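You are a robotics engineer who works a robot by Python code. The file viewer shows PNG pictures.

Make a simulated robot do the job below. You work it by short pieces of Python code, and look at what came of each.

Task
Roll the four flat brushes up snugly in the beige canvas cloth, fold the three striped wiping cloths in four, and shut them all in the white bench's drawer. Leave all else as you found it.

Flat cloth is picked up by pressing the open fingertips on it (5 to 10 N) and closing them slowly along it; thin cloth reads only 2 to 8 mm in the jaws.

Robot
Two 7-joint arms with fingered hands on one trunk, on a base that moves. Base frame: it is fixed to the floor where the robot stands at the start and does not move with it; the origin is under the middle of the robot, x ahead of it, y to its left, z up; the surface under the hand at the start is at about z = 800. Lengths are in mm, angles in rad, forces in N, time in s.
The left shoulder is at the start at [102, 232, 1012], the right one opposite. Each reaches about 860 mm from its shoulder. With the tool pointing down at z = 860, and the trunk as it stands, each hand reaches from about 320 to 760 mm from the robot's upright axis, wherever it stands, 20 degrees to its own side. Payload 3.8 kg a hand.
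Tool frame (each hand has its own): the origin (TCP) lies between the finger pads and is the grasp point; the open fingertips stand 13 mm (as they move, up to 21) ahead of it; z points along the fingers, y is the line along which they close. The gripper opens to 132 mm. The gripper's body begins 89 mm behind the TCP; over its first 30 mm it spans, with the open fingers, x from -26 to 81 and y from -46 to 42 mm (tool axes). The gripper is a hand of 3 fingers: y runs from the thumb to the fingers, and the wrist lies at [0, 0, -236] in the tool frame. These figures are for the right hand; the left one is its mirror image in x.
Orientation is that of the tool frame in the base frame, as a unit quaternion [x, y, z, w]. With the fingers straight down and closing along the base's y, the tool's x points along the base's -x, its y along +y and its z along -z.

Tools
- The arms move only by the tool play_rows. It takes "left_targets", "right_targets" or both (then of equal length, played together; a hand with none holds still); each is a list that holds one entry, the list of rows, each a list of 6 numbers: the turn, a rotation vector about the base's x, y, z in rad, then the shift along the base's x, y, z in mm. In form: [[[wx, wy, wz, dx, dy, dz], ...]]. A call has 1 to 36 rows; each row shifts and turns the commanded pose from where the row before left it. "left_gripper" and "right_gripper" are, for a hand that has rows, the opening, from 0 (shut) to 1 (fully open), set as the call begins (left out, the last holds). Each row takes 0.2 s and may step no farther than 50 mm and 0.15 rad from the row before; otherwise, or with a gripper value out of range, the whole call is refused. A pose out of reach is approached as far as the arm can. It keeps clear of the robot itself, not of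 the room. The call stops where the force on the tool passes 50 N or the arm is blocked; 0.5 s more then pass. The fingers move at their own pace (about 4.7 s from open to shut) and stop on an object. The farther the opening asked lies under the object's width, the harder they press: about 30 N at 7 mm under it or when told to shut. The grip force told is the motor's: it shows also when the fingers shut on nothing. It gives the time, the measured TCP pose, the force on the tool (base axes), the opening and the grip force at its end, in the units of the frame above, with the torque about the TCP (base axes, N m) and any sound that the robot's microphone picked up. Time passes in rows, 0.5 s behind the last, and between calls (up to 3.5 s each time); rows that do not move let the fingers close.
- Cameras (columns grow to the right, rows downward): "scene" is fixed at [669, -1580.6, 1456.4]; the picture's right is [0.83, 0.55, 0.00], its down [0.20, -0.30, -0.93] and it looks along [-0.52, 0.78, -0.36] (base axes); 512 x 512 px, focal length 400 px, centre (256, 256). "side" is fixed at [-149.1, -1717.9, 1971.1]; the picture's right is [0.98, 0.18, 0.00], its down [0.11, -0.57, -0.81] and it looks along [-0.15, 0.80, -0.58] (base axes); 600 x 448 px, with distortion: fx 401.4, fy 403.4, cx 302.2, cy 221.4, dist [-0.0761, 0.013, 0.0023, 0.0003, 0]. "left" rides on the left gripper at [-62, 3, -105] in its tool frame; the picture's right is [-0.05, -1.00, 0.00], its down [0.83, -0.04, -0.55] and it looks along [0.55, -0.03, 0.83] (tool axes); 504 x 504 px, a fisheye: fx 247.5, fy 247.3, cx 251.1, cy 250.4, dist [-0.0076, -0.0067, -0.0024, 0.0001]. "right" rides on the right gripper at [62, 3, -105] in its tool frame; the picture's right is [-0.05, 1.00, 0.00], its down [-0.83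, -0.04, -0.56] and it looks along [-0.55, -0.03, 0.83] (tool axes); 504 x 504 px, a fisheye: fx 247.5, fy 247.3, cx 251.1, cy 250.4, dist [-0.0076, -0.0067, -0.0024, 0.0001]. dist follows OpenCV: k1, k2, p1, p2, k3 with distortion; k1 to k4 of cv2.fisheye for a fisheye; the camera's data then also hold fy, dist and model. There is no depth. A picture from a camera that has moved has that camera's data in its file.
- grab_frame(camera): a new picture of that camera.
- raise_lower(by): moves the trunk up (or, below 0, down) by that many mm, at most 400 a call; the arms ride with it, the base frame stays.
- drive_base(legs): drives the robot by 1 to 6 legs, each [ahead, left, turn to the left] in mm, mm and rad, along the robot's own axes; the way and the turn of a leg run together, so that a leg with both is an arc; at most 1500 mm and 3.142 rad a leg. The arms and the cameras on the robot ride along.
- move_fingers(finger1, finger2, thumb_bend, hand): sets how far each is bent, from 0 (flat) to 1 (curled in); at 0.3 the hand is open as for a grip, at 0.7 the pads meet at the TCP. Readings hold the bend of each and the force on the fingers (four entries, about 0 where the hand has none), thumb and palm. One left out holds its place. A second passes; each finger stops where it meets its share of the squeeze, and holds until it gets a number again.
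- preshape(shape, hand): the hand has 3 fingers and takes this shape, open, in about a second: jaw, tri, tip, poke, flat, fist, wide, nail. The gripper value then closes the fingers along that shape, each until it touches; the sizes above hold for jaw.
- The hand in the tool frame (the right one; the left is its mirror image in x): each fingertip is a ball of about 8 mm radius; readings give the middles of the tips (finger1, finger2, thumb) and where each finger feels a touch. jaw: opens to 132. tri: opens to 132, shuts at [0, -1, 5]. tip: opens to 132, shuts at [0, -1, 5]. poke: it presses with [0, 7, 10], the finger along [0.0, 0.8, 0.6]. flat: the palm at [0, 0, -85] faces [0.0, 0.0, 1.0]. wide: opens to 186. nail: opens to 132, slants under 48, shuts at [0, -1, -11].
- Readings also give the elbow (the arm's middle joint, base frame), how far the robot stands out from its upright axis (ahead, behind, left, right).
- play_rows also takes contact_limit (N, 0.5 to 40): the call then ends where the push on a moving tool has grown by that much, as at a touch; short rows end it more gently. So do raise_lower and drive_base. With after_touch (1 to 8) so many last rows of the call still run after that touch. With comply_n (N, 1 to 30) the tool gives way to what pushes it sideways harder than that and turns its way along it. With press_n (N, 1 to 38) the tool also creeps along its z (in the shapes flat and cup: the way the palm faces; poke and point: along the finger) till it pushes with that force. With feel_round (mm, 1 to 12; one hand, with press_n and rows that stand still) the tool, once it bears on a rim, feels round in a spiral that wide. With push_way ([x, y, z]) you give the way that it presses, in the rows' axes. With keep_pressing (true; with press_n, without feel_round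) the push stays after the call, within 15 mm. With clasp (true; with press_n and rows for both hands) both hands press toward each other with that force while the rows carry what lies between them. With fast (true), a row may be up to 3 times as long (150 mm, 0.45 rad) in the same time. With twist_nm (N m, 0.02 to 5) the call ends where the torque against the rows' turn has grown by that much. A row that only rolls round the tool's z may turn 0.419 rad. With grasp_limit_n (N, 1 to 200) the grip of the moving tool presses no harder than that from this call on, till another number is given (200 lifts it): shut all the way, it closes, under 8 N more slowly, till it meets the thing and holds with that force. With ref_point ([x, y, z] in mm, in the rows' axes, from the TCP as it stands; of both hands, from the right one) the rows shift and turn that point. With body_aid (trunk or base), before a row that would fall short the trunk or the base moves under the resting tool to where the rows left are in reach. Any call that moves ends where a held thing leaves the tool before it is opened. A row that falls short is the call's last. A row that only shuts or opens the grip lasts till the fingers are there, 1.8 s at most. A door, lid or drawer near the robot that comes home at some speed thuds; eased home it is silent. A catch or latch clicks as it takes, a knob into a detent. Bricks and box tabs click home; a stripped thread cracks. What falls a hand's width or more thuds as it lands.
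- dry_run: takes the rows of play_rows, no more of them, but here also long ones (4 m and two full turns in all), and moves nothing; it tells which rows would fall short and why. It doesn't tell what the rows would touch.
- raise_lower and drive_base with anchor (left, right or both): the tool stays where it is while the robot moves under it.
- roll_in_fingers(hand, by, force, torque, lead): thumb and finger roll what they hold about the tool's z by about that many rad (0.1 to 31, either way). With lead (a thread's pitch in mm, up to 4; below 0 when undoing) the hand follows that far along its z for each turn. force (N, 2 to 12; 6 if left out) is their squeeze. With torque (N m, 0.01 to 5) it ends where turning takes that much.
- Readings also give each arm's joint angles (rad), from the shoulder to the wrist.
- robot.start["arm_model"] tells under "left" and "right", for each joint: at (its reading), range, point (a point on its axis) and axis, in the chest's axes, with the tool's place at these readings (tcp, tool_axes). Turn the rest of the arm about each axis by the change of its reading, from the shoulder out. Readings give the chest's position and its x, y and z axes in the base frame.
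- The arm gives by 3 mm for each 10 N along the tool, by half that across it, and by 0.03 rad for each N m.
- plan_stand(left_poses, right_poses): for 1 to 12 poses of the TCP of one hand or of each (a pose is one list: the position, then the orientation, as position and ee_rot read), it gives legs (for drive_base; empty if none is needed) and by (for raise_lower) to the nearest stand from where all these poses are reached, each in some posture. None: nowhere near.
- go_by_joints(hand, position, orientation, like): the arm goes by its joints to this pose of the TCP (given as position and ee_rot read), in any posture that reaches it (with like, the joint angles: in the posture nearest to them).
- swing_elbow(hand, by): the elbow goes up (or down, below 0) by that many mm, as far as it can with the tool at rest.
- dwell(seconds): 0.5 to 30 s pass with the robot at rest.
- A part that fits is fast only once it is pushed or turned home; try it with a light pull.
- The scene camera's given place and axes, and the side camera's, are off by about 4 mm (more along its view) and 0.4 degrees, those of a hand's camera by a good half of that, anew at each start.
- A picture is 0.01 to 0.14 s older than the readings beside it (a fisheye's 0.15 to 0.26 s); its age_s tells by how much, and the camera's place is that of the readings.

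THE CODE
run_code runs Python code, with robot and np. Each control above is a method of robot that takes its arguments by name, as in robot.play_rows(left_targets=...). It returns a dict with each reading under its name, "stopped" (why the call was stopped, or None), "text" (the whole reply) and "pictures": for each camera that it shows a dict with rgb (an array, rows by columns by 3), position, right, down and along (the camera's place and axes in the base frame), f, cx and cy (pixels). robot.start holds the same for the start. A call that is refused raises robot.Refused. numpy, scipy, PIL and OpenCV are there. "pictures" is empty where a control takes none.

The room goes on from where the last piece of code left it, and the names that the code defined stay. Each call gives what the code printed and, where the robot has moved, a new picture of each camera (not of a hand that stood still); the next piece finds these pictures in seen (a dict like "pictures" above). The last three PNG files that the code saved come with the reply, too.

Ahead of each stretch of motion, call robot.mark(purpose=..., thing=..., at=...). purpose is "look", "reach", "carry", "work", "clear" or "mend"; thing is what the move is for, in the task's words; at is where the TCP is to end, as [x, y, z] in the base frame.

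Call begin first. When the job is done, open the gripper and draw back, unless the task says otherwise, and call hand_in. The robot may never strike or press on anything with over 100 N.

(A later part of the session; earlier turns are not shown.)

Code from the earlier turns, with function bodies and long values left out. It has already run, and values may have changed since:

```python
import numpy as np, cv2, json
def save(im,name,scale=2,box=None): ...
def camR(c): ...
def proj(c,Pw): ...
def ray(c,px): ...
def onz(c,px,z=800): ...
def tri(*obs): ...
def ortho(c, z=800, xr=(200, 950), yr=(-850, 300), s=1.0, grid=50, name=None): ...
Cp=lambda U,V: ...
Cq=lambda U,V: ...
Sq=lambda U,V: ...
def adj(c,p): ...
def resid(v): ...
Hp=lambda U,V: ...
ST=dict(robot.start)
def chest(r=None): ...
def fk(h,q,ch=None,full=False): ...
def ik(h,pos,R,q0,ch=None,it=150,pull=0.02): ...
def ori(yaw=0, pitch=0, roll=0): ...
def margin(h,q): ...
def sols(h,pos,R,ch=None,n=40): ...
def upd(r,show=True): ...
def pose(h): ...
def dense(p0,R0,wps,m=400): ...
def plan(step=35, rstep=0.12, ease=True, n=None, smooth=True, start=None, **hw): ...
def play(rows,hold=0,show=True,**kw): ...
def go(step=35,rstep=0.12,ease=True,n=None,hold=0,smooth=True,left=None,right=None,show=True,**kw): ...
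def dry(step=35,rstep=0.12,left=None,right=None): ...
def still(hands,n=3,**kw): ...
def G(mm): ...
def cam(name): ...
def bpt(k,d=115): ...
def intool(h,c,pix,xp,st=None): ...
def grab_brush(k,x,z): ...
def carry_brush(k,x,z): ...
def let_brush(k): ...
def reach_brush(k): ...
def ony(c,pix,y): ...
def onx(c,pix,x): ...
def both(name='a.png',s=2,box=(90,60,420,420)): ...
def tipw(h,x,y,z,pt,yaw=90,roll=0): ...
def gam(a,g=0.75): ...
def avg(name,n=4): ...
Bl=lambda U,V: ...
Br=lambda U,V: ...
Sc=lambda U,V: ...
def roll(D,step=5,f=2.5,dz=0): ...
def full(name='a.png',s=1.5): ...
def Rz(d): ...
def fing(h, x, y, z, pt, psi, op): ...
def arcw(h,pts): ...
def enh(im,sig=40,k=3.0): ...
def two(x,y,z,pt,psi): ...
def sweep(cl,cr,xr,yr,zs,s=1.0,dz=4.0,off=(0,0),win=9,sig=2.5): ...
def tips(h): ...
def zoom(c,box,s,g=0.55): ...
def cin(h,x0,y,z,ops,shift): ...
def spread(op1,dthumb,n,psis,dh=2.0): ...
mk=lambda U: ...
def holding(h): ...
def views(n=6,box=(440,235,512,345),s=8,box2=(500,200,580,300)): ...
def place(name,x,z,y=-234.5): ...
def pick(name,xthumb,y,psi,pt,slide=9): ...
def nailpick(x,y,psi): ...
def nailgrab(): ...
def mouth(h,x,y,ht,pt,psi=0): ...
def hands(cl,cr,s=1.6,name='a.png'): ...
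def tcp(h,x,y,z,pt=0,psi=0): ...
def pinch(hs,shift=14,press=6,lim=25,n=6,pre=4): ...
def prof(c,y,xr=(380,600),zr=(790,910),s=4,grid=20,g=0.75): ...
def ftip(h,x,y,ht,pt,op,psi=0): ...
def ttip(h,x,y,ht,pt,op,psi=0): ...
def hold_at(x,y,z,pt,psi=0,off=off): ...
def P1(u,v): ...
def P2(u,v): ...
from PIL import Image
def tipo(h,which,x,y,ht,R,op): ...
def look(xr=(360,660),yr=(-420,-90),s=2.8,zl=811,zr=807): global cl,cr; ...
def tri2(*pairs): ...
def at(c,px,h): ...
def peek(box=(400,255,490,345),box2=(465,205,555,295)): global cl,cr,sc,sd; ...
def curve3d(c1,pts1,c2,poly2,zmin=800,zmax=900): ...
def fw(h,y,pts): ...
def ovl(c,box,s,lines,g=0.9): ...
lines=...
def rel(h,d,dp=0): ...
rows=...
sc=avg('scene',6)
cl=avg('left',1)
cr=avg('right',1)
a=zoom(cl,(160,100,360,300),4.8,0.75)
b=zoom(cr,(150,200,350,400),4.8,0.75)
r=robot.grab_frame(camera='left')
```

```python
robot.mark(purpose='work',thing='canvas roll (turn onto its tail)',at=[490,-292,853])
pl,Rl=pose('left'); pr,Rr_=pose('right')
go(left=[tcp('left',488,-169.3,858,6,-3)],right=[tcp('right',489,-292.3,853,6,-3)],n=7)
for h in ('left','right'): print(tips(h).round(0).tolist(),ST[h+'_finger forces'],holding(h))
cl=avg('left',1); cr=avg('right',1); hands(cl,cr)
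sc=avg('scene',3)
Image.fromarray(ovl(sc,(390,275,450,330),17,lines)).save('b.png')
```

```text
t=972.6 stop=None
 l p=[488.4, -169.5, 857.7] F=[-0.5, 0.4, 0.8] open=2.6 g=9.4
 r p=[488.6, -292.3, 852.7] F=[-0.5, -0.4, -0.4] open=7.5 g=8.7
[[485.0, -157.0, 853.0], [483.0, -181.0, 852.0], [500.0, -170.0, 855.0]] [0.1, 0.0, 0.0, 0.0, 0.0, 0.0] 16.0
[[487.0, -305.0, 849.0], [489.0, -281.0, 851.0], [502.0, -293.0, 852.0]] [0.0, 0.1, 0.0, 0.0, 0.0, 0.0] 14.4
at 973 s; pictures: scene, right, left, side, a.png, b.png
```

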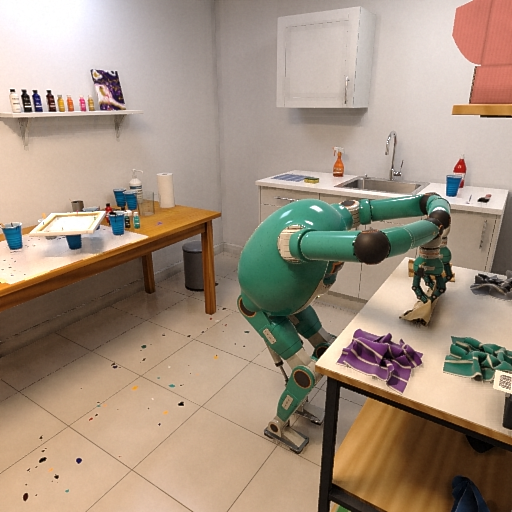

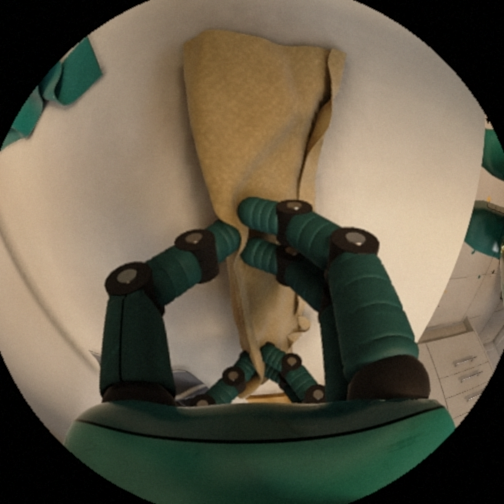

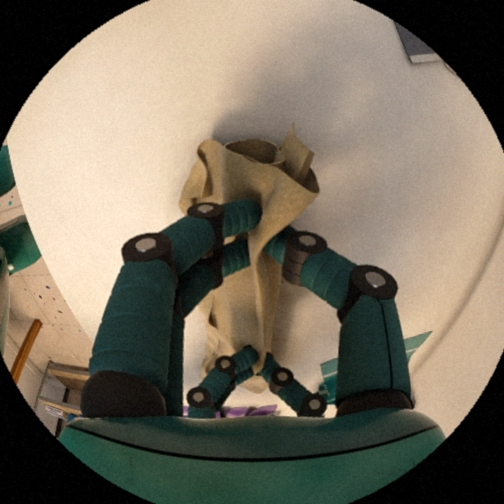

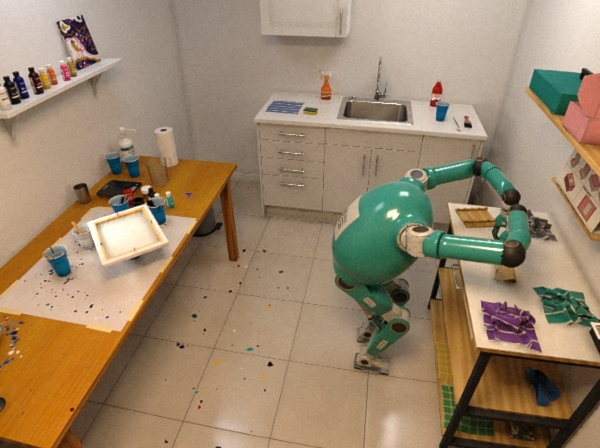

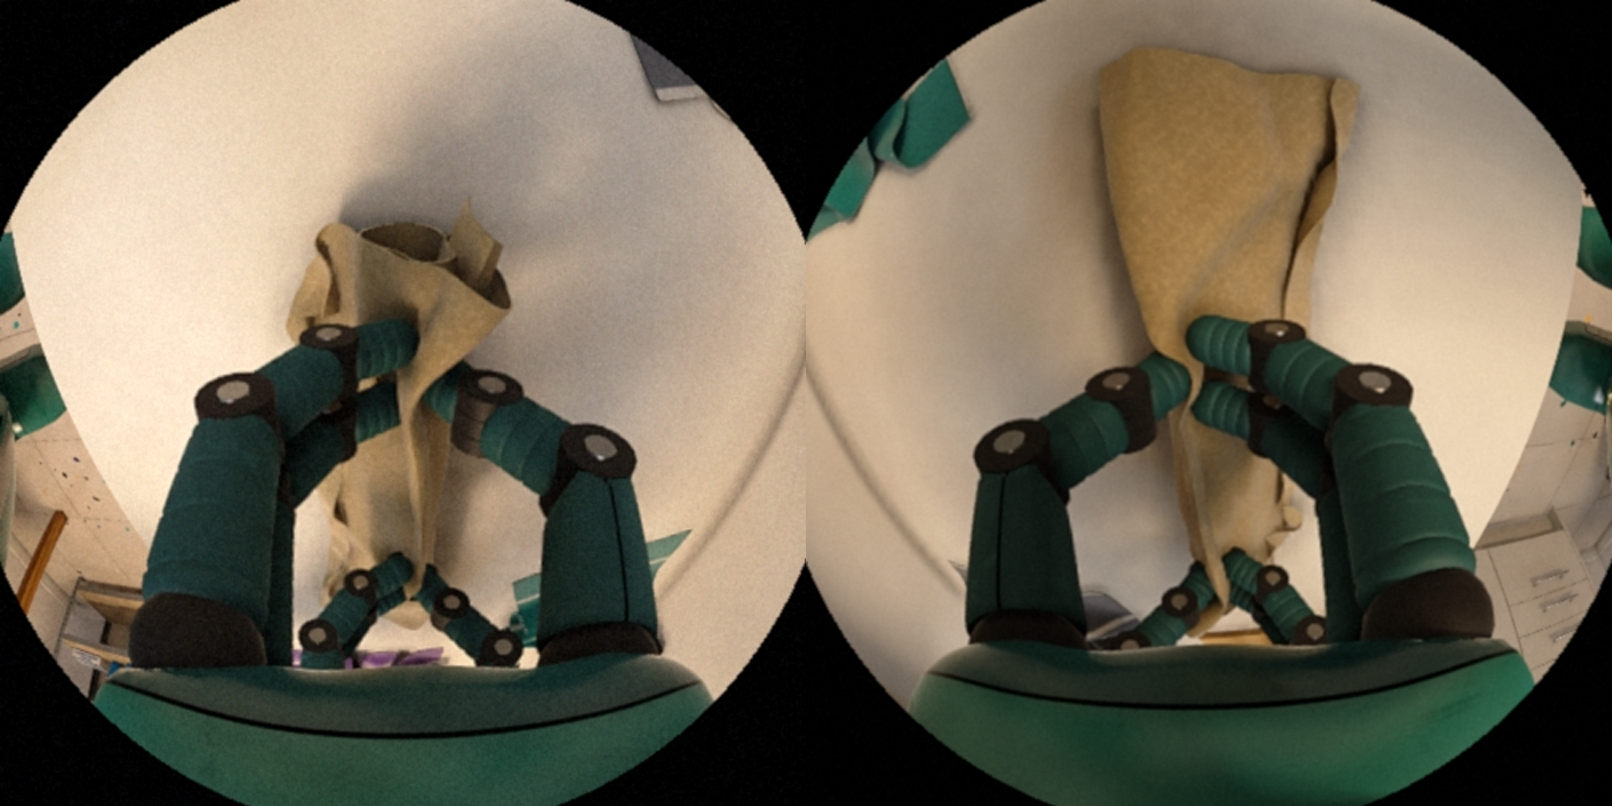

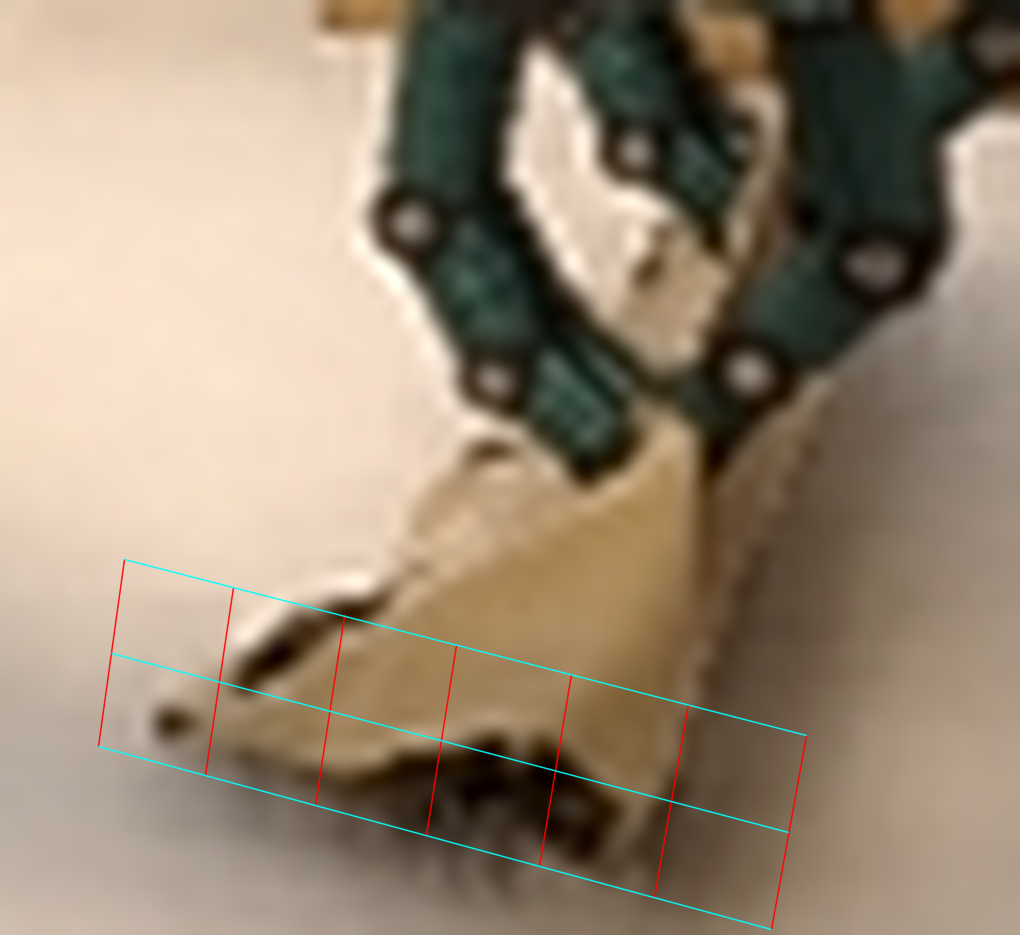

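```python
look((400,580),(-420,-90),2.8,zl=815,zr=811)
```

```text
at 973 s; pictures: a.png, c.png
```

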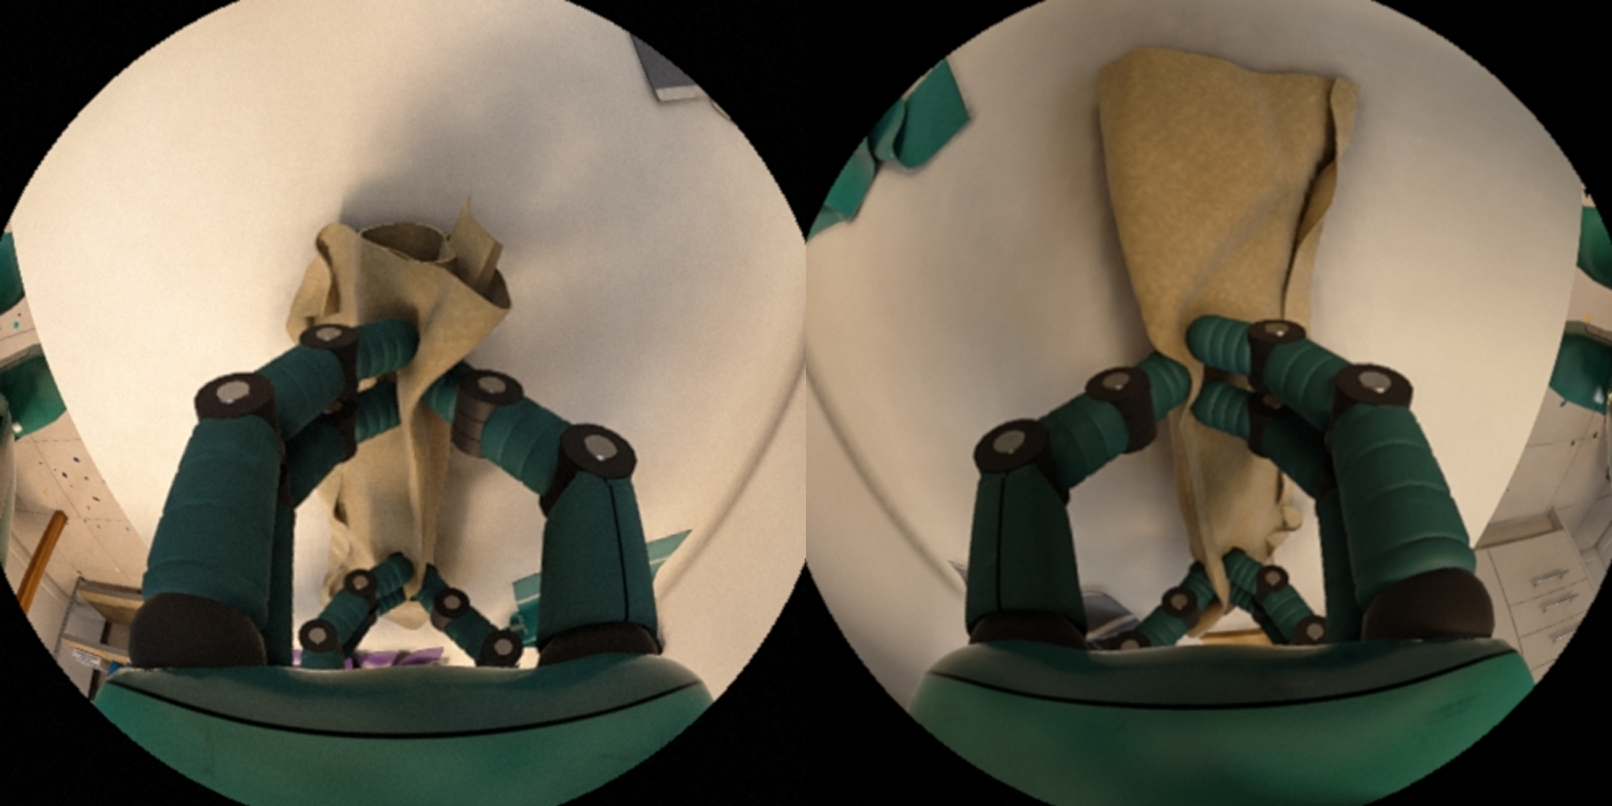

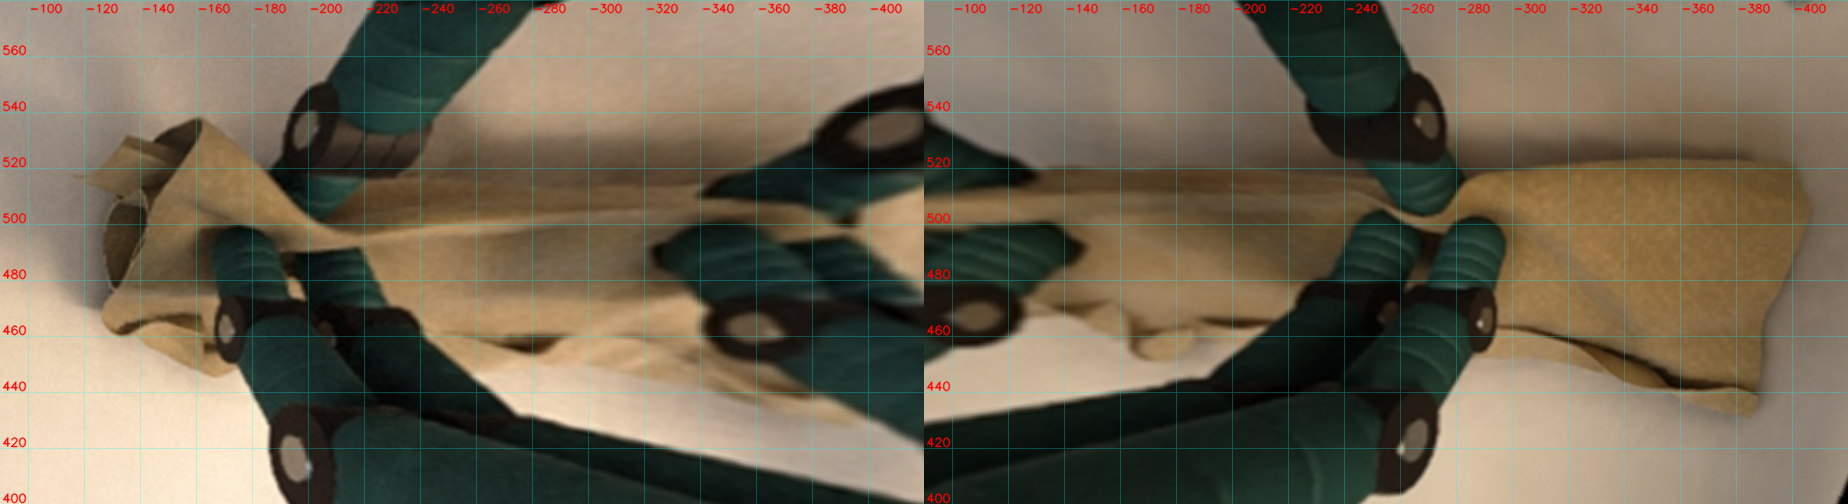

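```python
robot.mark(purpose='mend',thing='canvas roll (lay the outer turn back tight)',at=[474,-292,830])
L=[mouth('left',490,-169,37,9,-2),mouth('left',482,-169,31,14,-2)]
Rr=[mouth('right',487,-292,39,9,-2),mouth('right',478,-292,34,14,-2)]
go(left=L,right=Rr,n=6,show=False)
for h in ('left','right'): print(tips(h).round(0).tolist(),ST[h+'_force'],holding(h))
op=26
L=[ttip('left',490,-169,30,19,12,-2),ttip('left',490,-169,28,22,op,-2)]
Rr=[ttip('right',492,-292,33,20,12,-2),ttip('right',492,-292,31,26,op,-2)]
go(left=L,right=Rr,n=5,left_gripper=G(op),right_gripper=G(op),grasp_limit_n=25)
for h in ('left','right'): print(tips(h).round(0).tolist(),ST[h+'_finger forces'])
look((380,580),(-420,-90),2.8,zl=817,zr=813)
sc=avg('scene',4)
Image.fromarray(ovl(sc,(390,275,450,330),17,lines)).save('b.png')
```

```text
[[475.0, -156.0, 838.0], [473.0, -180.0, 836.0], [489.0, -170.0, 842.0]] [-0.3, -0.5, 1.1] 16.1
[[478.0, -304.0, 838.0], [478.0, -280.0, 838.0], [491.0, -292.0, 843.0]] [-0.1, -0.2, 0.5] 13.2
t=975.8 stop=None
 l p=[464.8, -168.1, 830.6] F=[-0.4, -0.1, 0.8] open=26.9 g=0.0
 r p=[470.5, -291.6, 827.5] F=[-0.6, -0.3, -0.3] open=26.5 g=7.9
[[448.0, -155.0, 819.0], [448.0, -180.0, 817.0], [487.0, -170.0, 835.0]] [0.1, 0.0, 0.0, 0.0, 0.0, 0.1]
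[[450.0, -303.0, 812.0], [454.0, -280.0, 814.0], [491.0, -292.0, 833.0]] [0.0, 0.1, 0.0, 0.0, 0.0, 0.0]
at 976 s; pictures: scene, right, left, side, a.png, c.png, b.png
```

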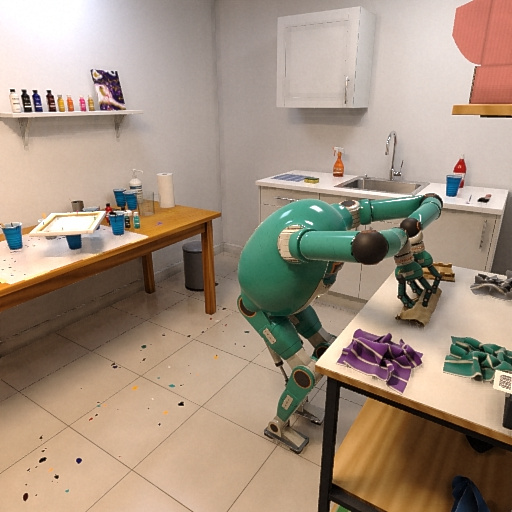

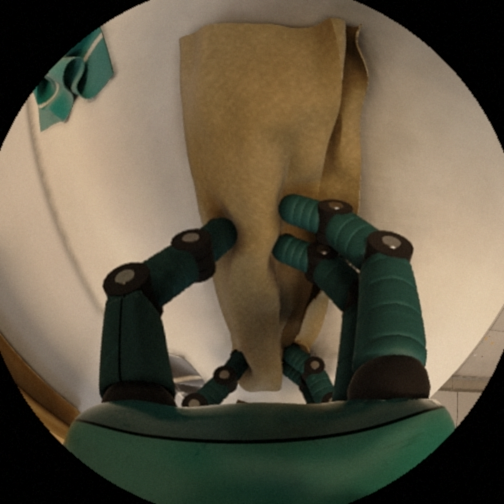

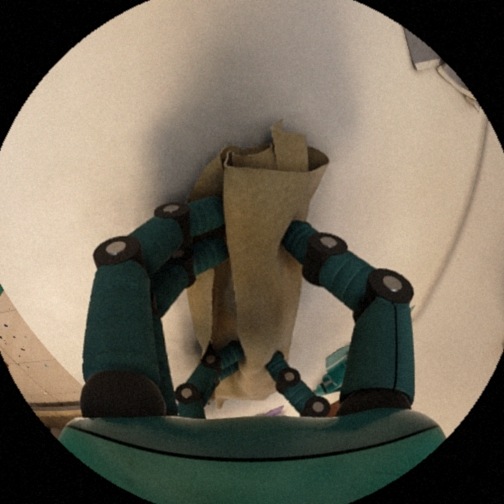

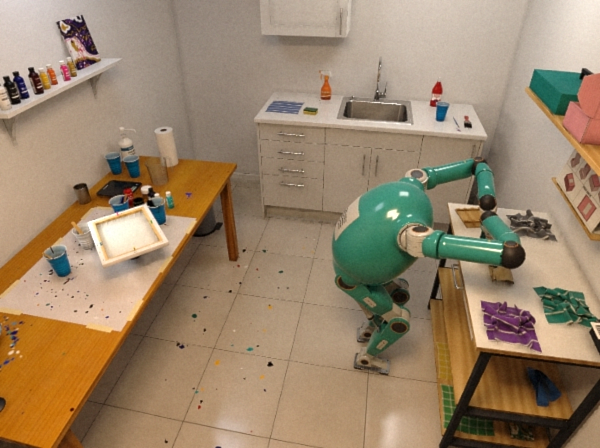

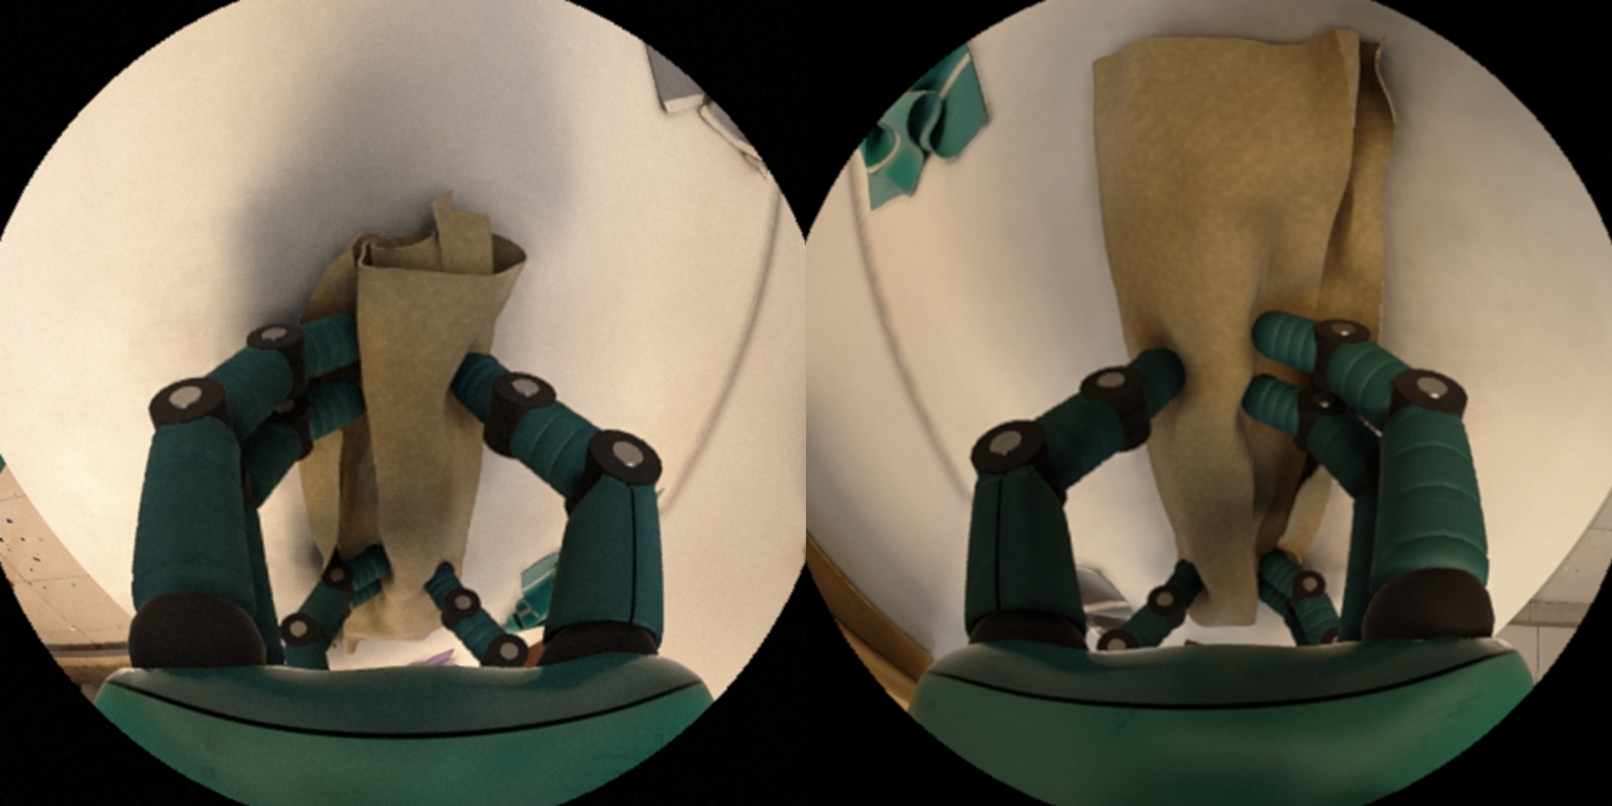

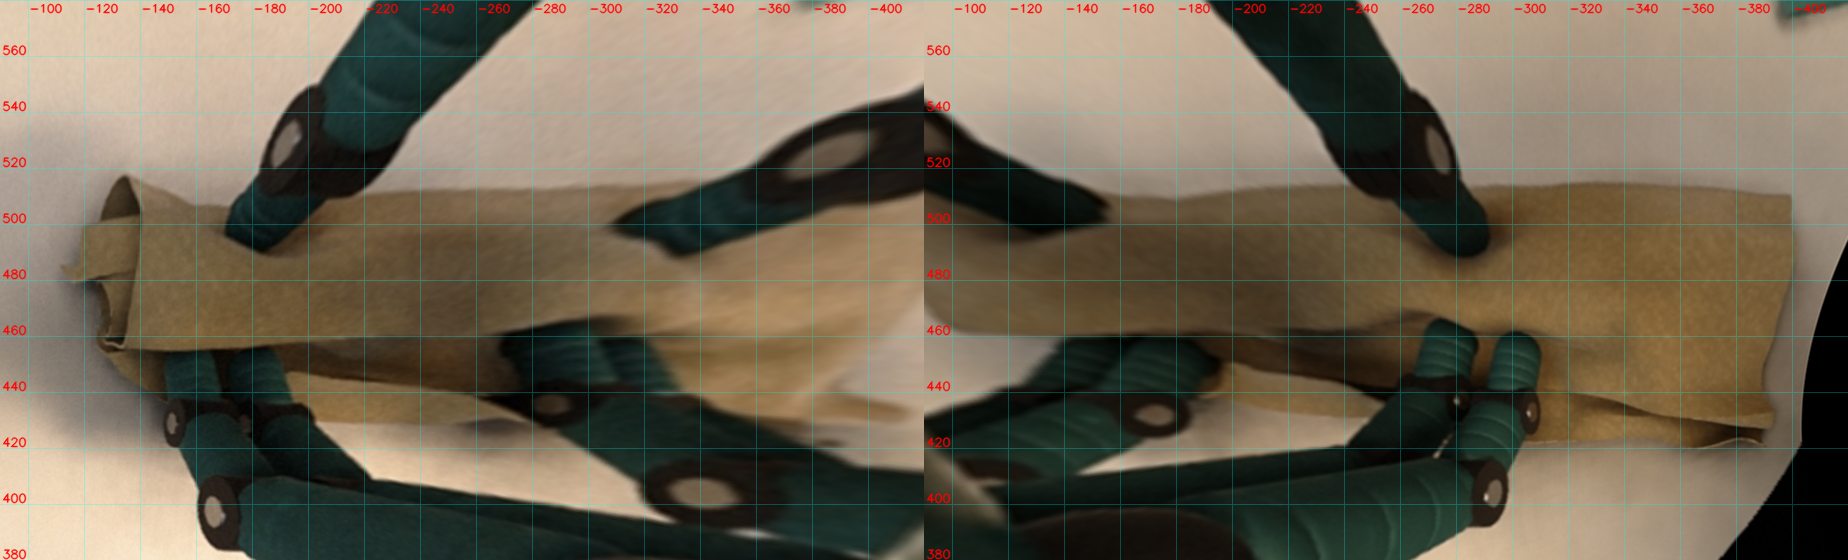

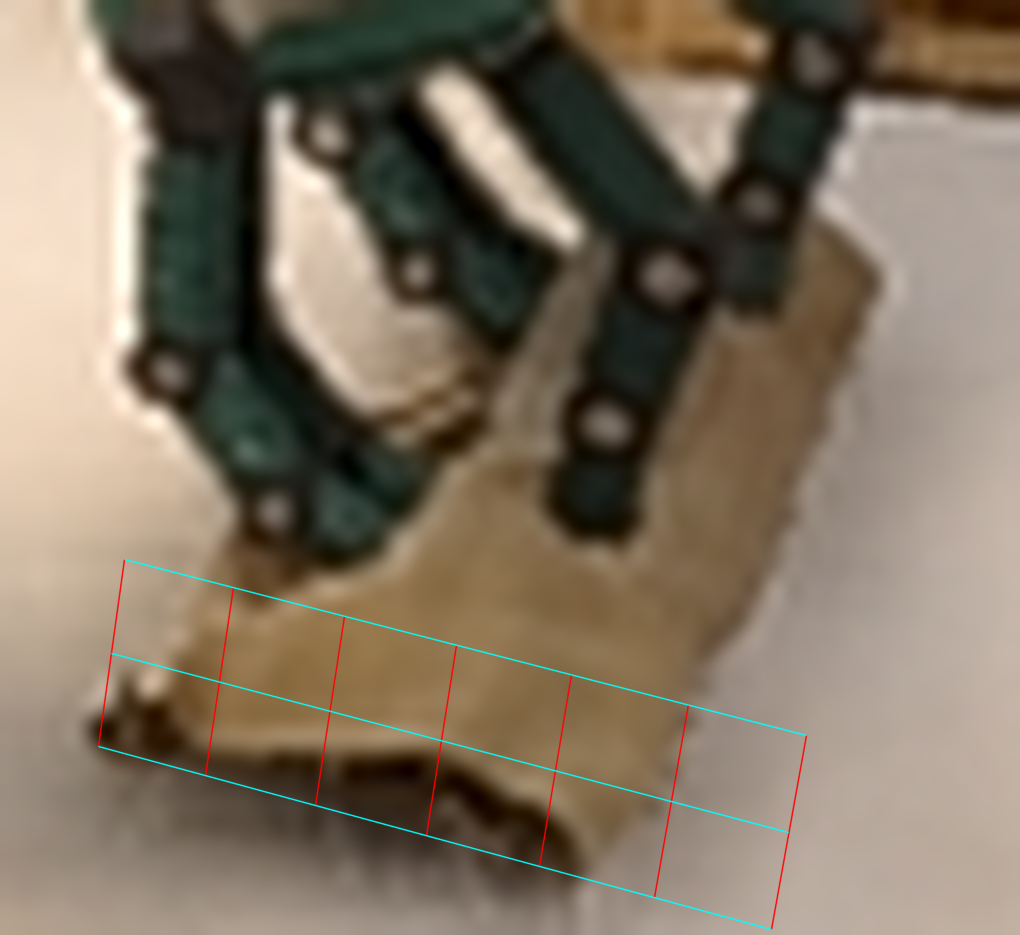

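```python
robot.mark(purpose='mend',thing='canvas roll (draw out the slack)',at=[455,-292,824])
def twotip(h,y,f,t,psi):
    # f,t=(x,ht) of finger and thumb ball centres -> pose, opening
    d=np.hypot(t[0]-f[0],t[1]-f[1]); pt=np.degrees(np.arctan2(t[1]-f[1],t[0]-f[0]))-np.degrees(0.8/d)
    return ftip(h,f[0],y,f[1],pt,d-16.8,psi),d-16.8
L0,o=twotip('left',-168,(451,7),(490,25),-2); print(o)
R0,o=twotip('right',-291,(452,7),(491,29),-2); print(o)
go(left=[L0],right=[R0],n=3,show=False)
print(ST['left_force'],ST['right_force'])
L1,oL=twotip('left',-167,(424,7),(488,25),-2); R1,oR=twotip('right',-290,(432,7),(489,29),-2); print(oL,oR)
go(left=[L1],right=[R1],n=5,ease=False,left_gripper=G(oL),right_gripper=G(oR))
for h in ('left','right'): print(tips(h).round(0).tolist(),ST[h+'_finger forces'])
look((380,580),(-420,-90),2.8,zl=817,zr=813)
sc=avg('scene',4)
Image.fromarray(ovl(sc,(390,275,450,330),17,lines)).save('b.png')
```

```text
26.153463189829058
27.97722635447622
[-0.9, 0.2, 3.0] [-0.3, -0.3, 1.8]
49.68308055437865 44.29828148156051
t=978.8 stop=None
 l p=[451.4, -167.3, 826.1] F=[-0.4, 0.4, 1.1] open=38.8 g=8.8
 r p=[458.7, -290.5, 825.9] F=[0.8, -1.4, 5.5] open=43.9 g=0.0
[[428.0, -155.0, 815.0], [425.0, -178.0, 814.0], [470.0, -168.0, 830.0]] [0.0, 0.1, 0.1, 0.0, 0.0, 0.0]
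[[432.0, -302.0, 811.0], [433.0, -278.0, 811.0], [490.0, -292.0, 832.0]] [0.0, 0.1, 0.1, 0.1, 0.0, 0.1]
at 979 s; pictures: scene, right, left, side, a.png, c.png, b.png
```

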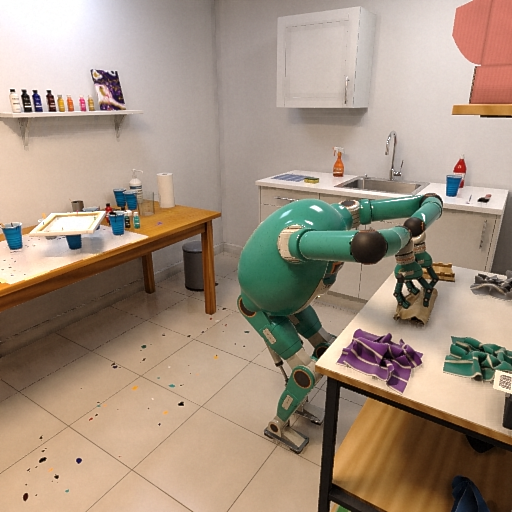

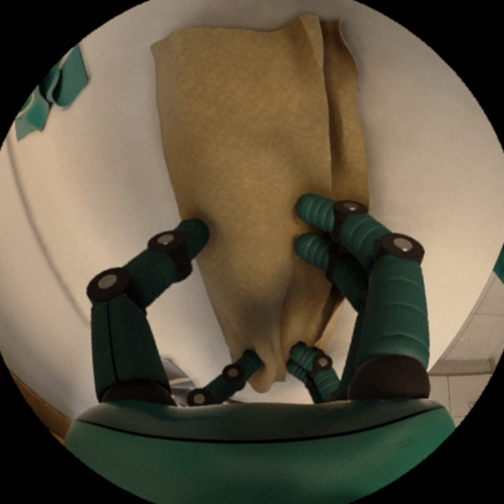

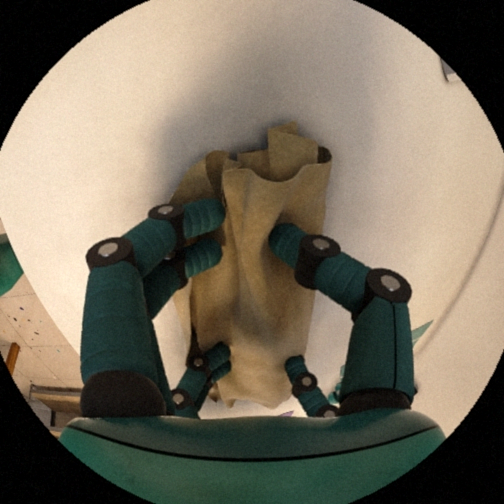

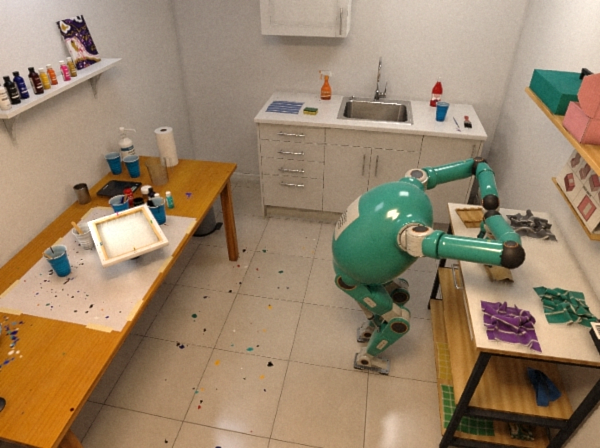

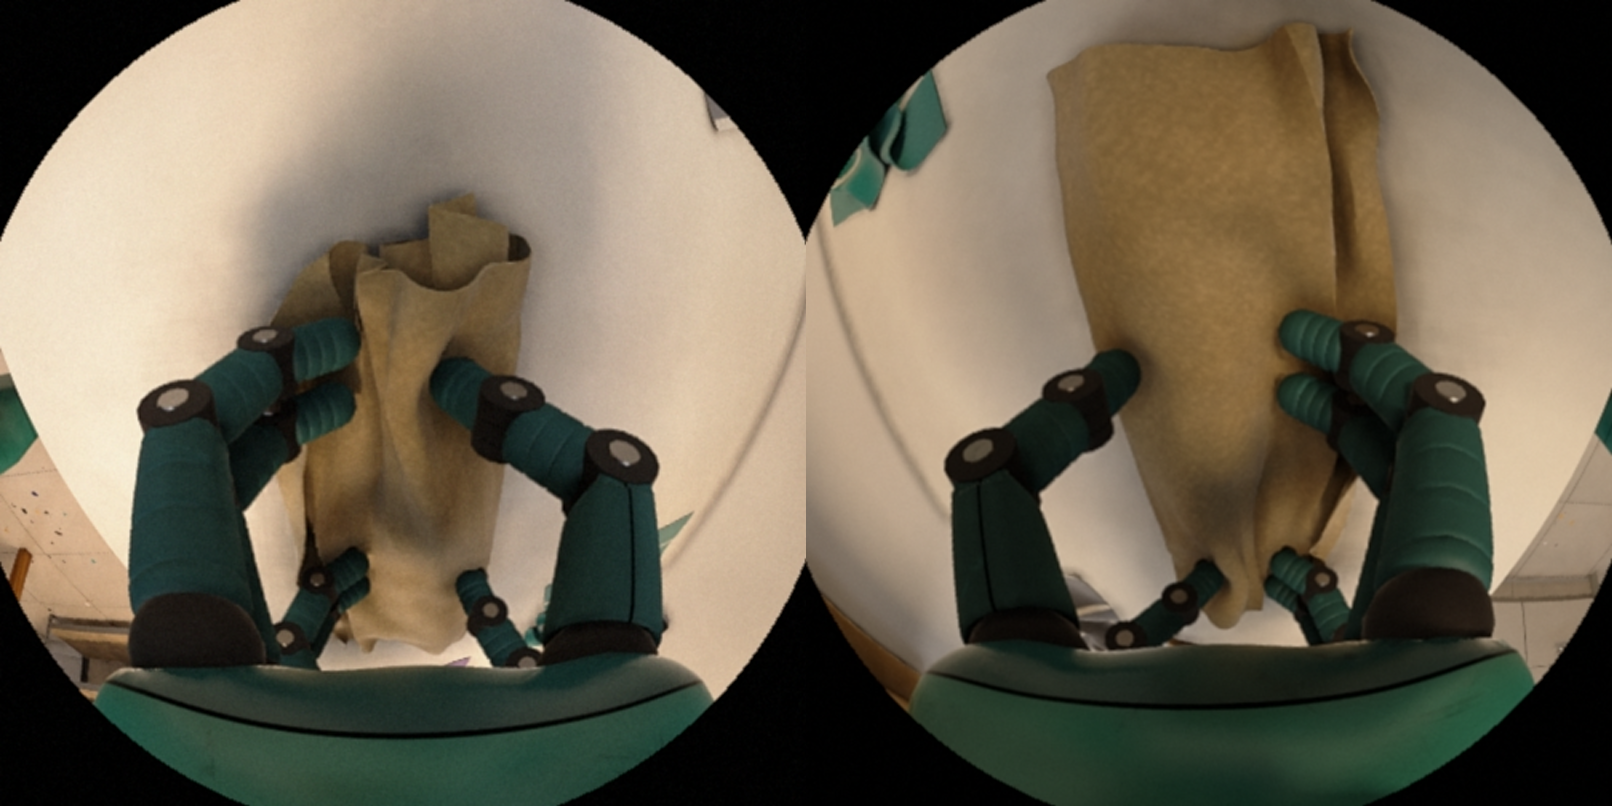

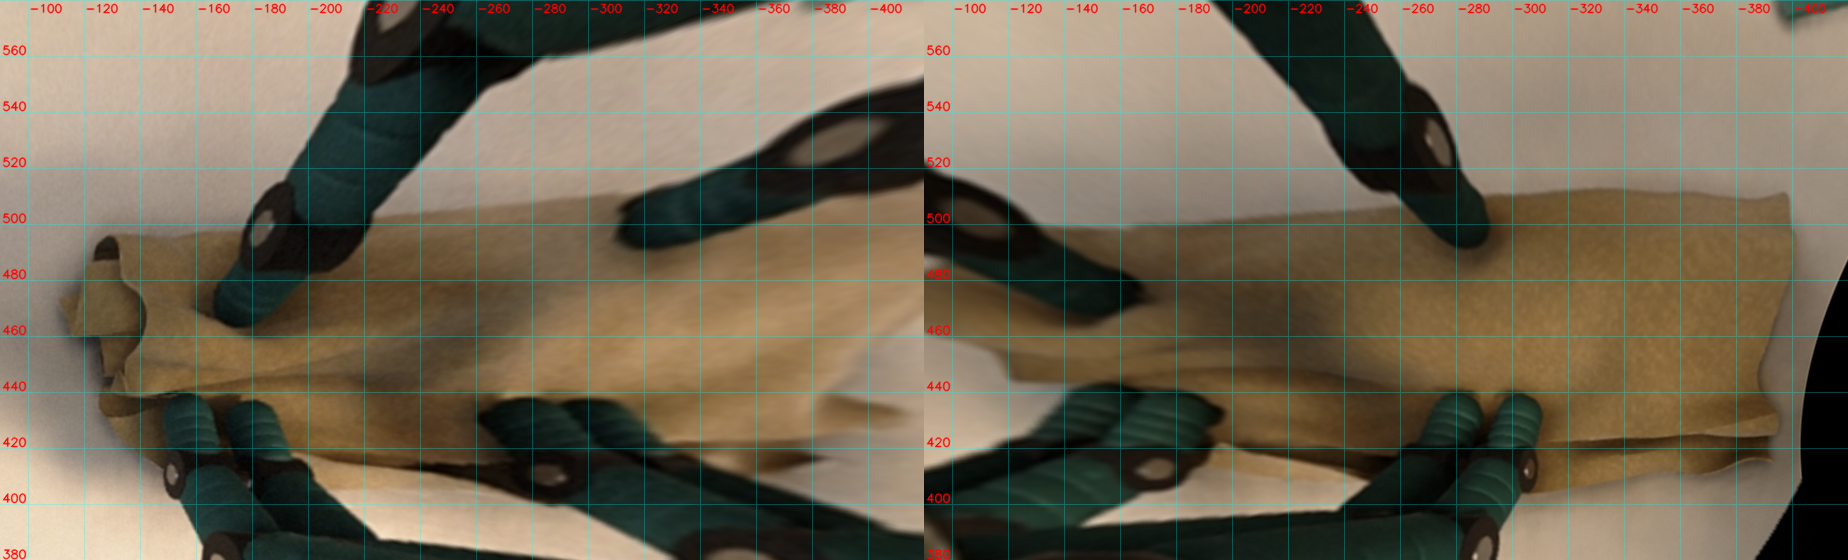

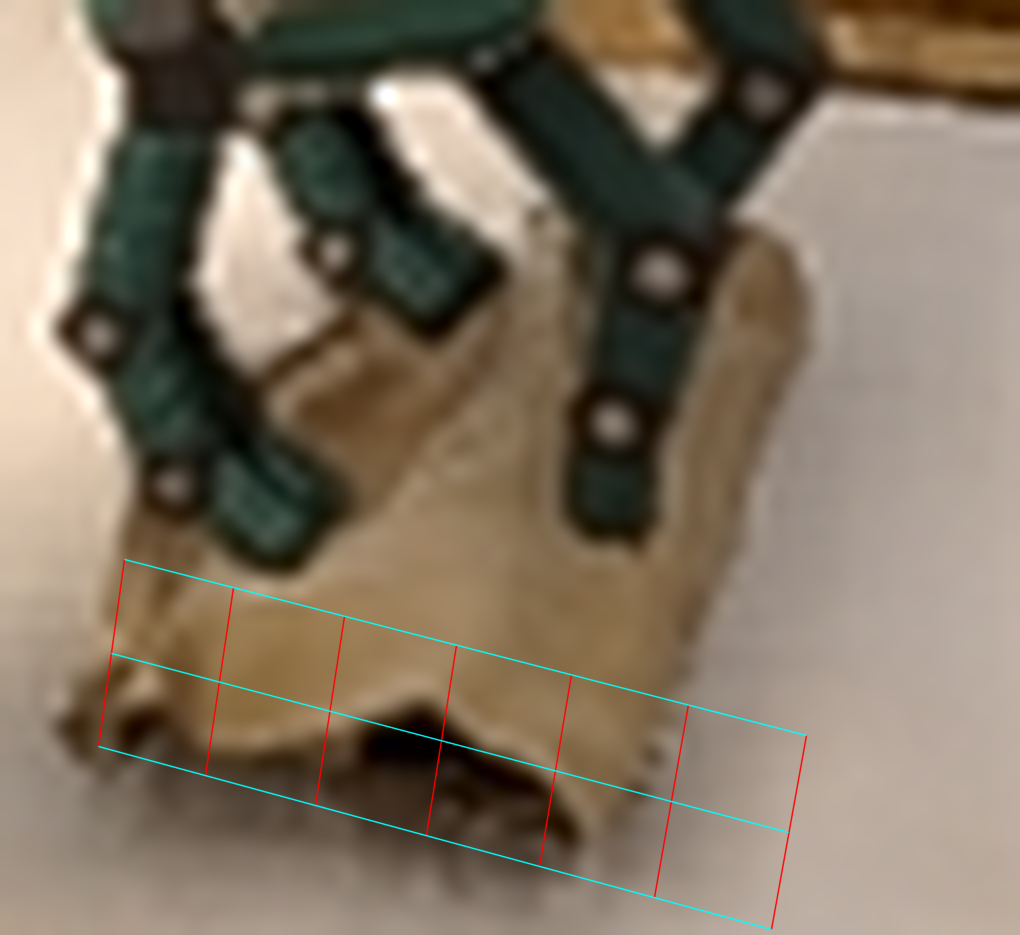

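```python
robot.mark(purpose='clear',thing='canvas roll',at=[450,-310,885])
go(left=[tcp('left',451,-167,845,15,-2),tcp('left',450,-175,890,4,0)],right=[tcp('right',458,-291,845,19,-2),tcp('right',450,-315,886,4,0)],step=14)
for h in ('left','right'): print(tips(h).round(0).tolist(),ST[h+'_finger forces'])
look((380,580),(-420,-90),2.8,zl=817,zr=813)
sc=avg('scene',4)
Image.fromarray(ovl(sc,(390,275,450,330),17,lines)).save('b.png')
```

```text
t=980.4 stop=stopped in row 4 (left hand): the held thing left the tool; the commanded pose is now the measured one
 l p=[450.4, -168.1, 856.1] F=[-0.6, -0.1, 0.9] open=49.3 g=0.0
 r p=[456.6, -294.2, 853.4] F=[-0.4, -0.5, -0.3] open=44.2 g=0.0
[[419.0, -155.0, 844.0], [421.0, -179.0, 845.0], [484.0, -169.0, 859.0]] [0.0, 0.1, 0.0, 0.0, 0.1, 0.0]
[[429.0, -306.0, 841.0], [429.0, -282.0, 840.0], [488.0, -295.0, 857.0]] [0.0, 0.0, 0.0, 0.1, 0.0, 0.0]
at 980 s; pictures: scene, right, left, side, a.png, c.png, b.png
```

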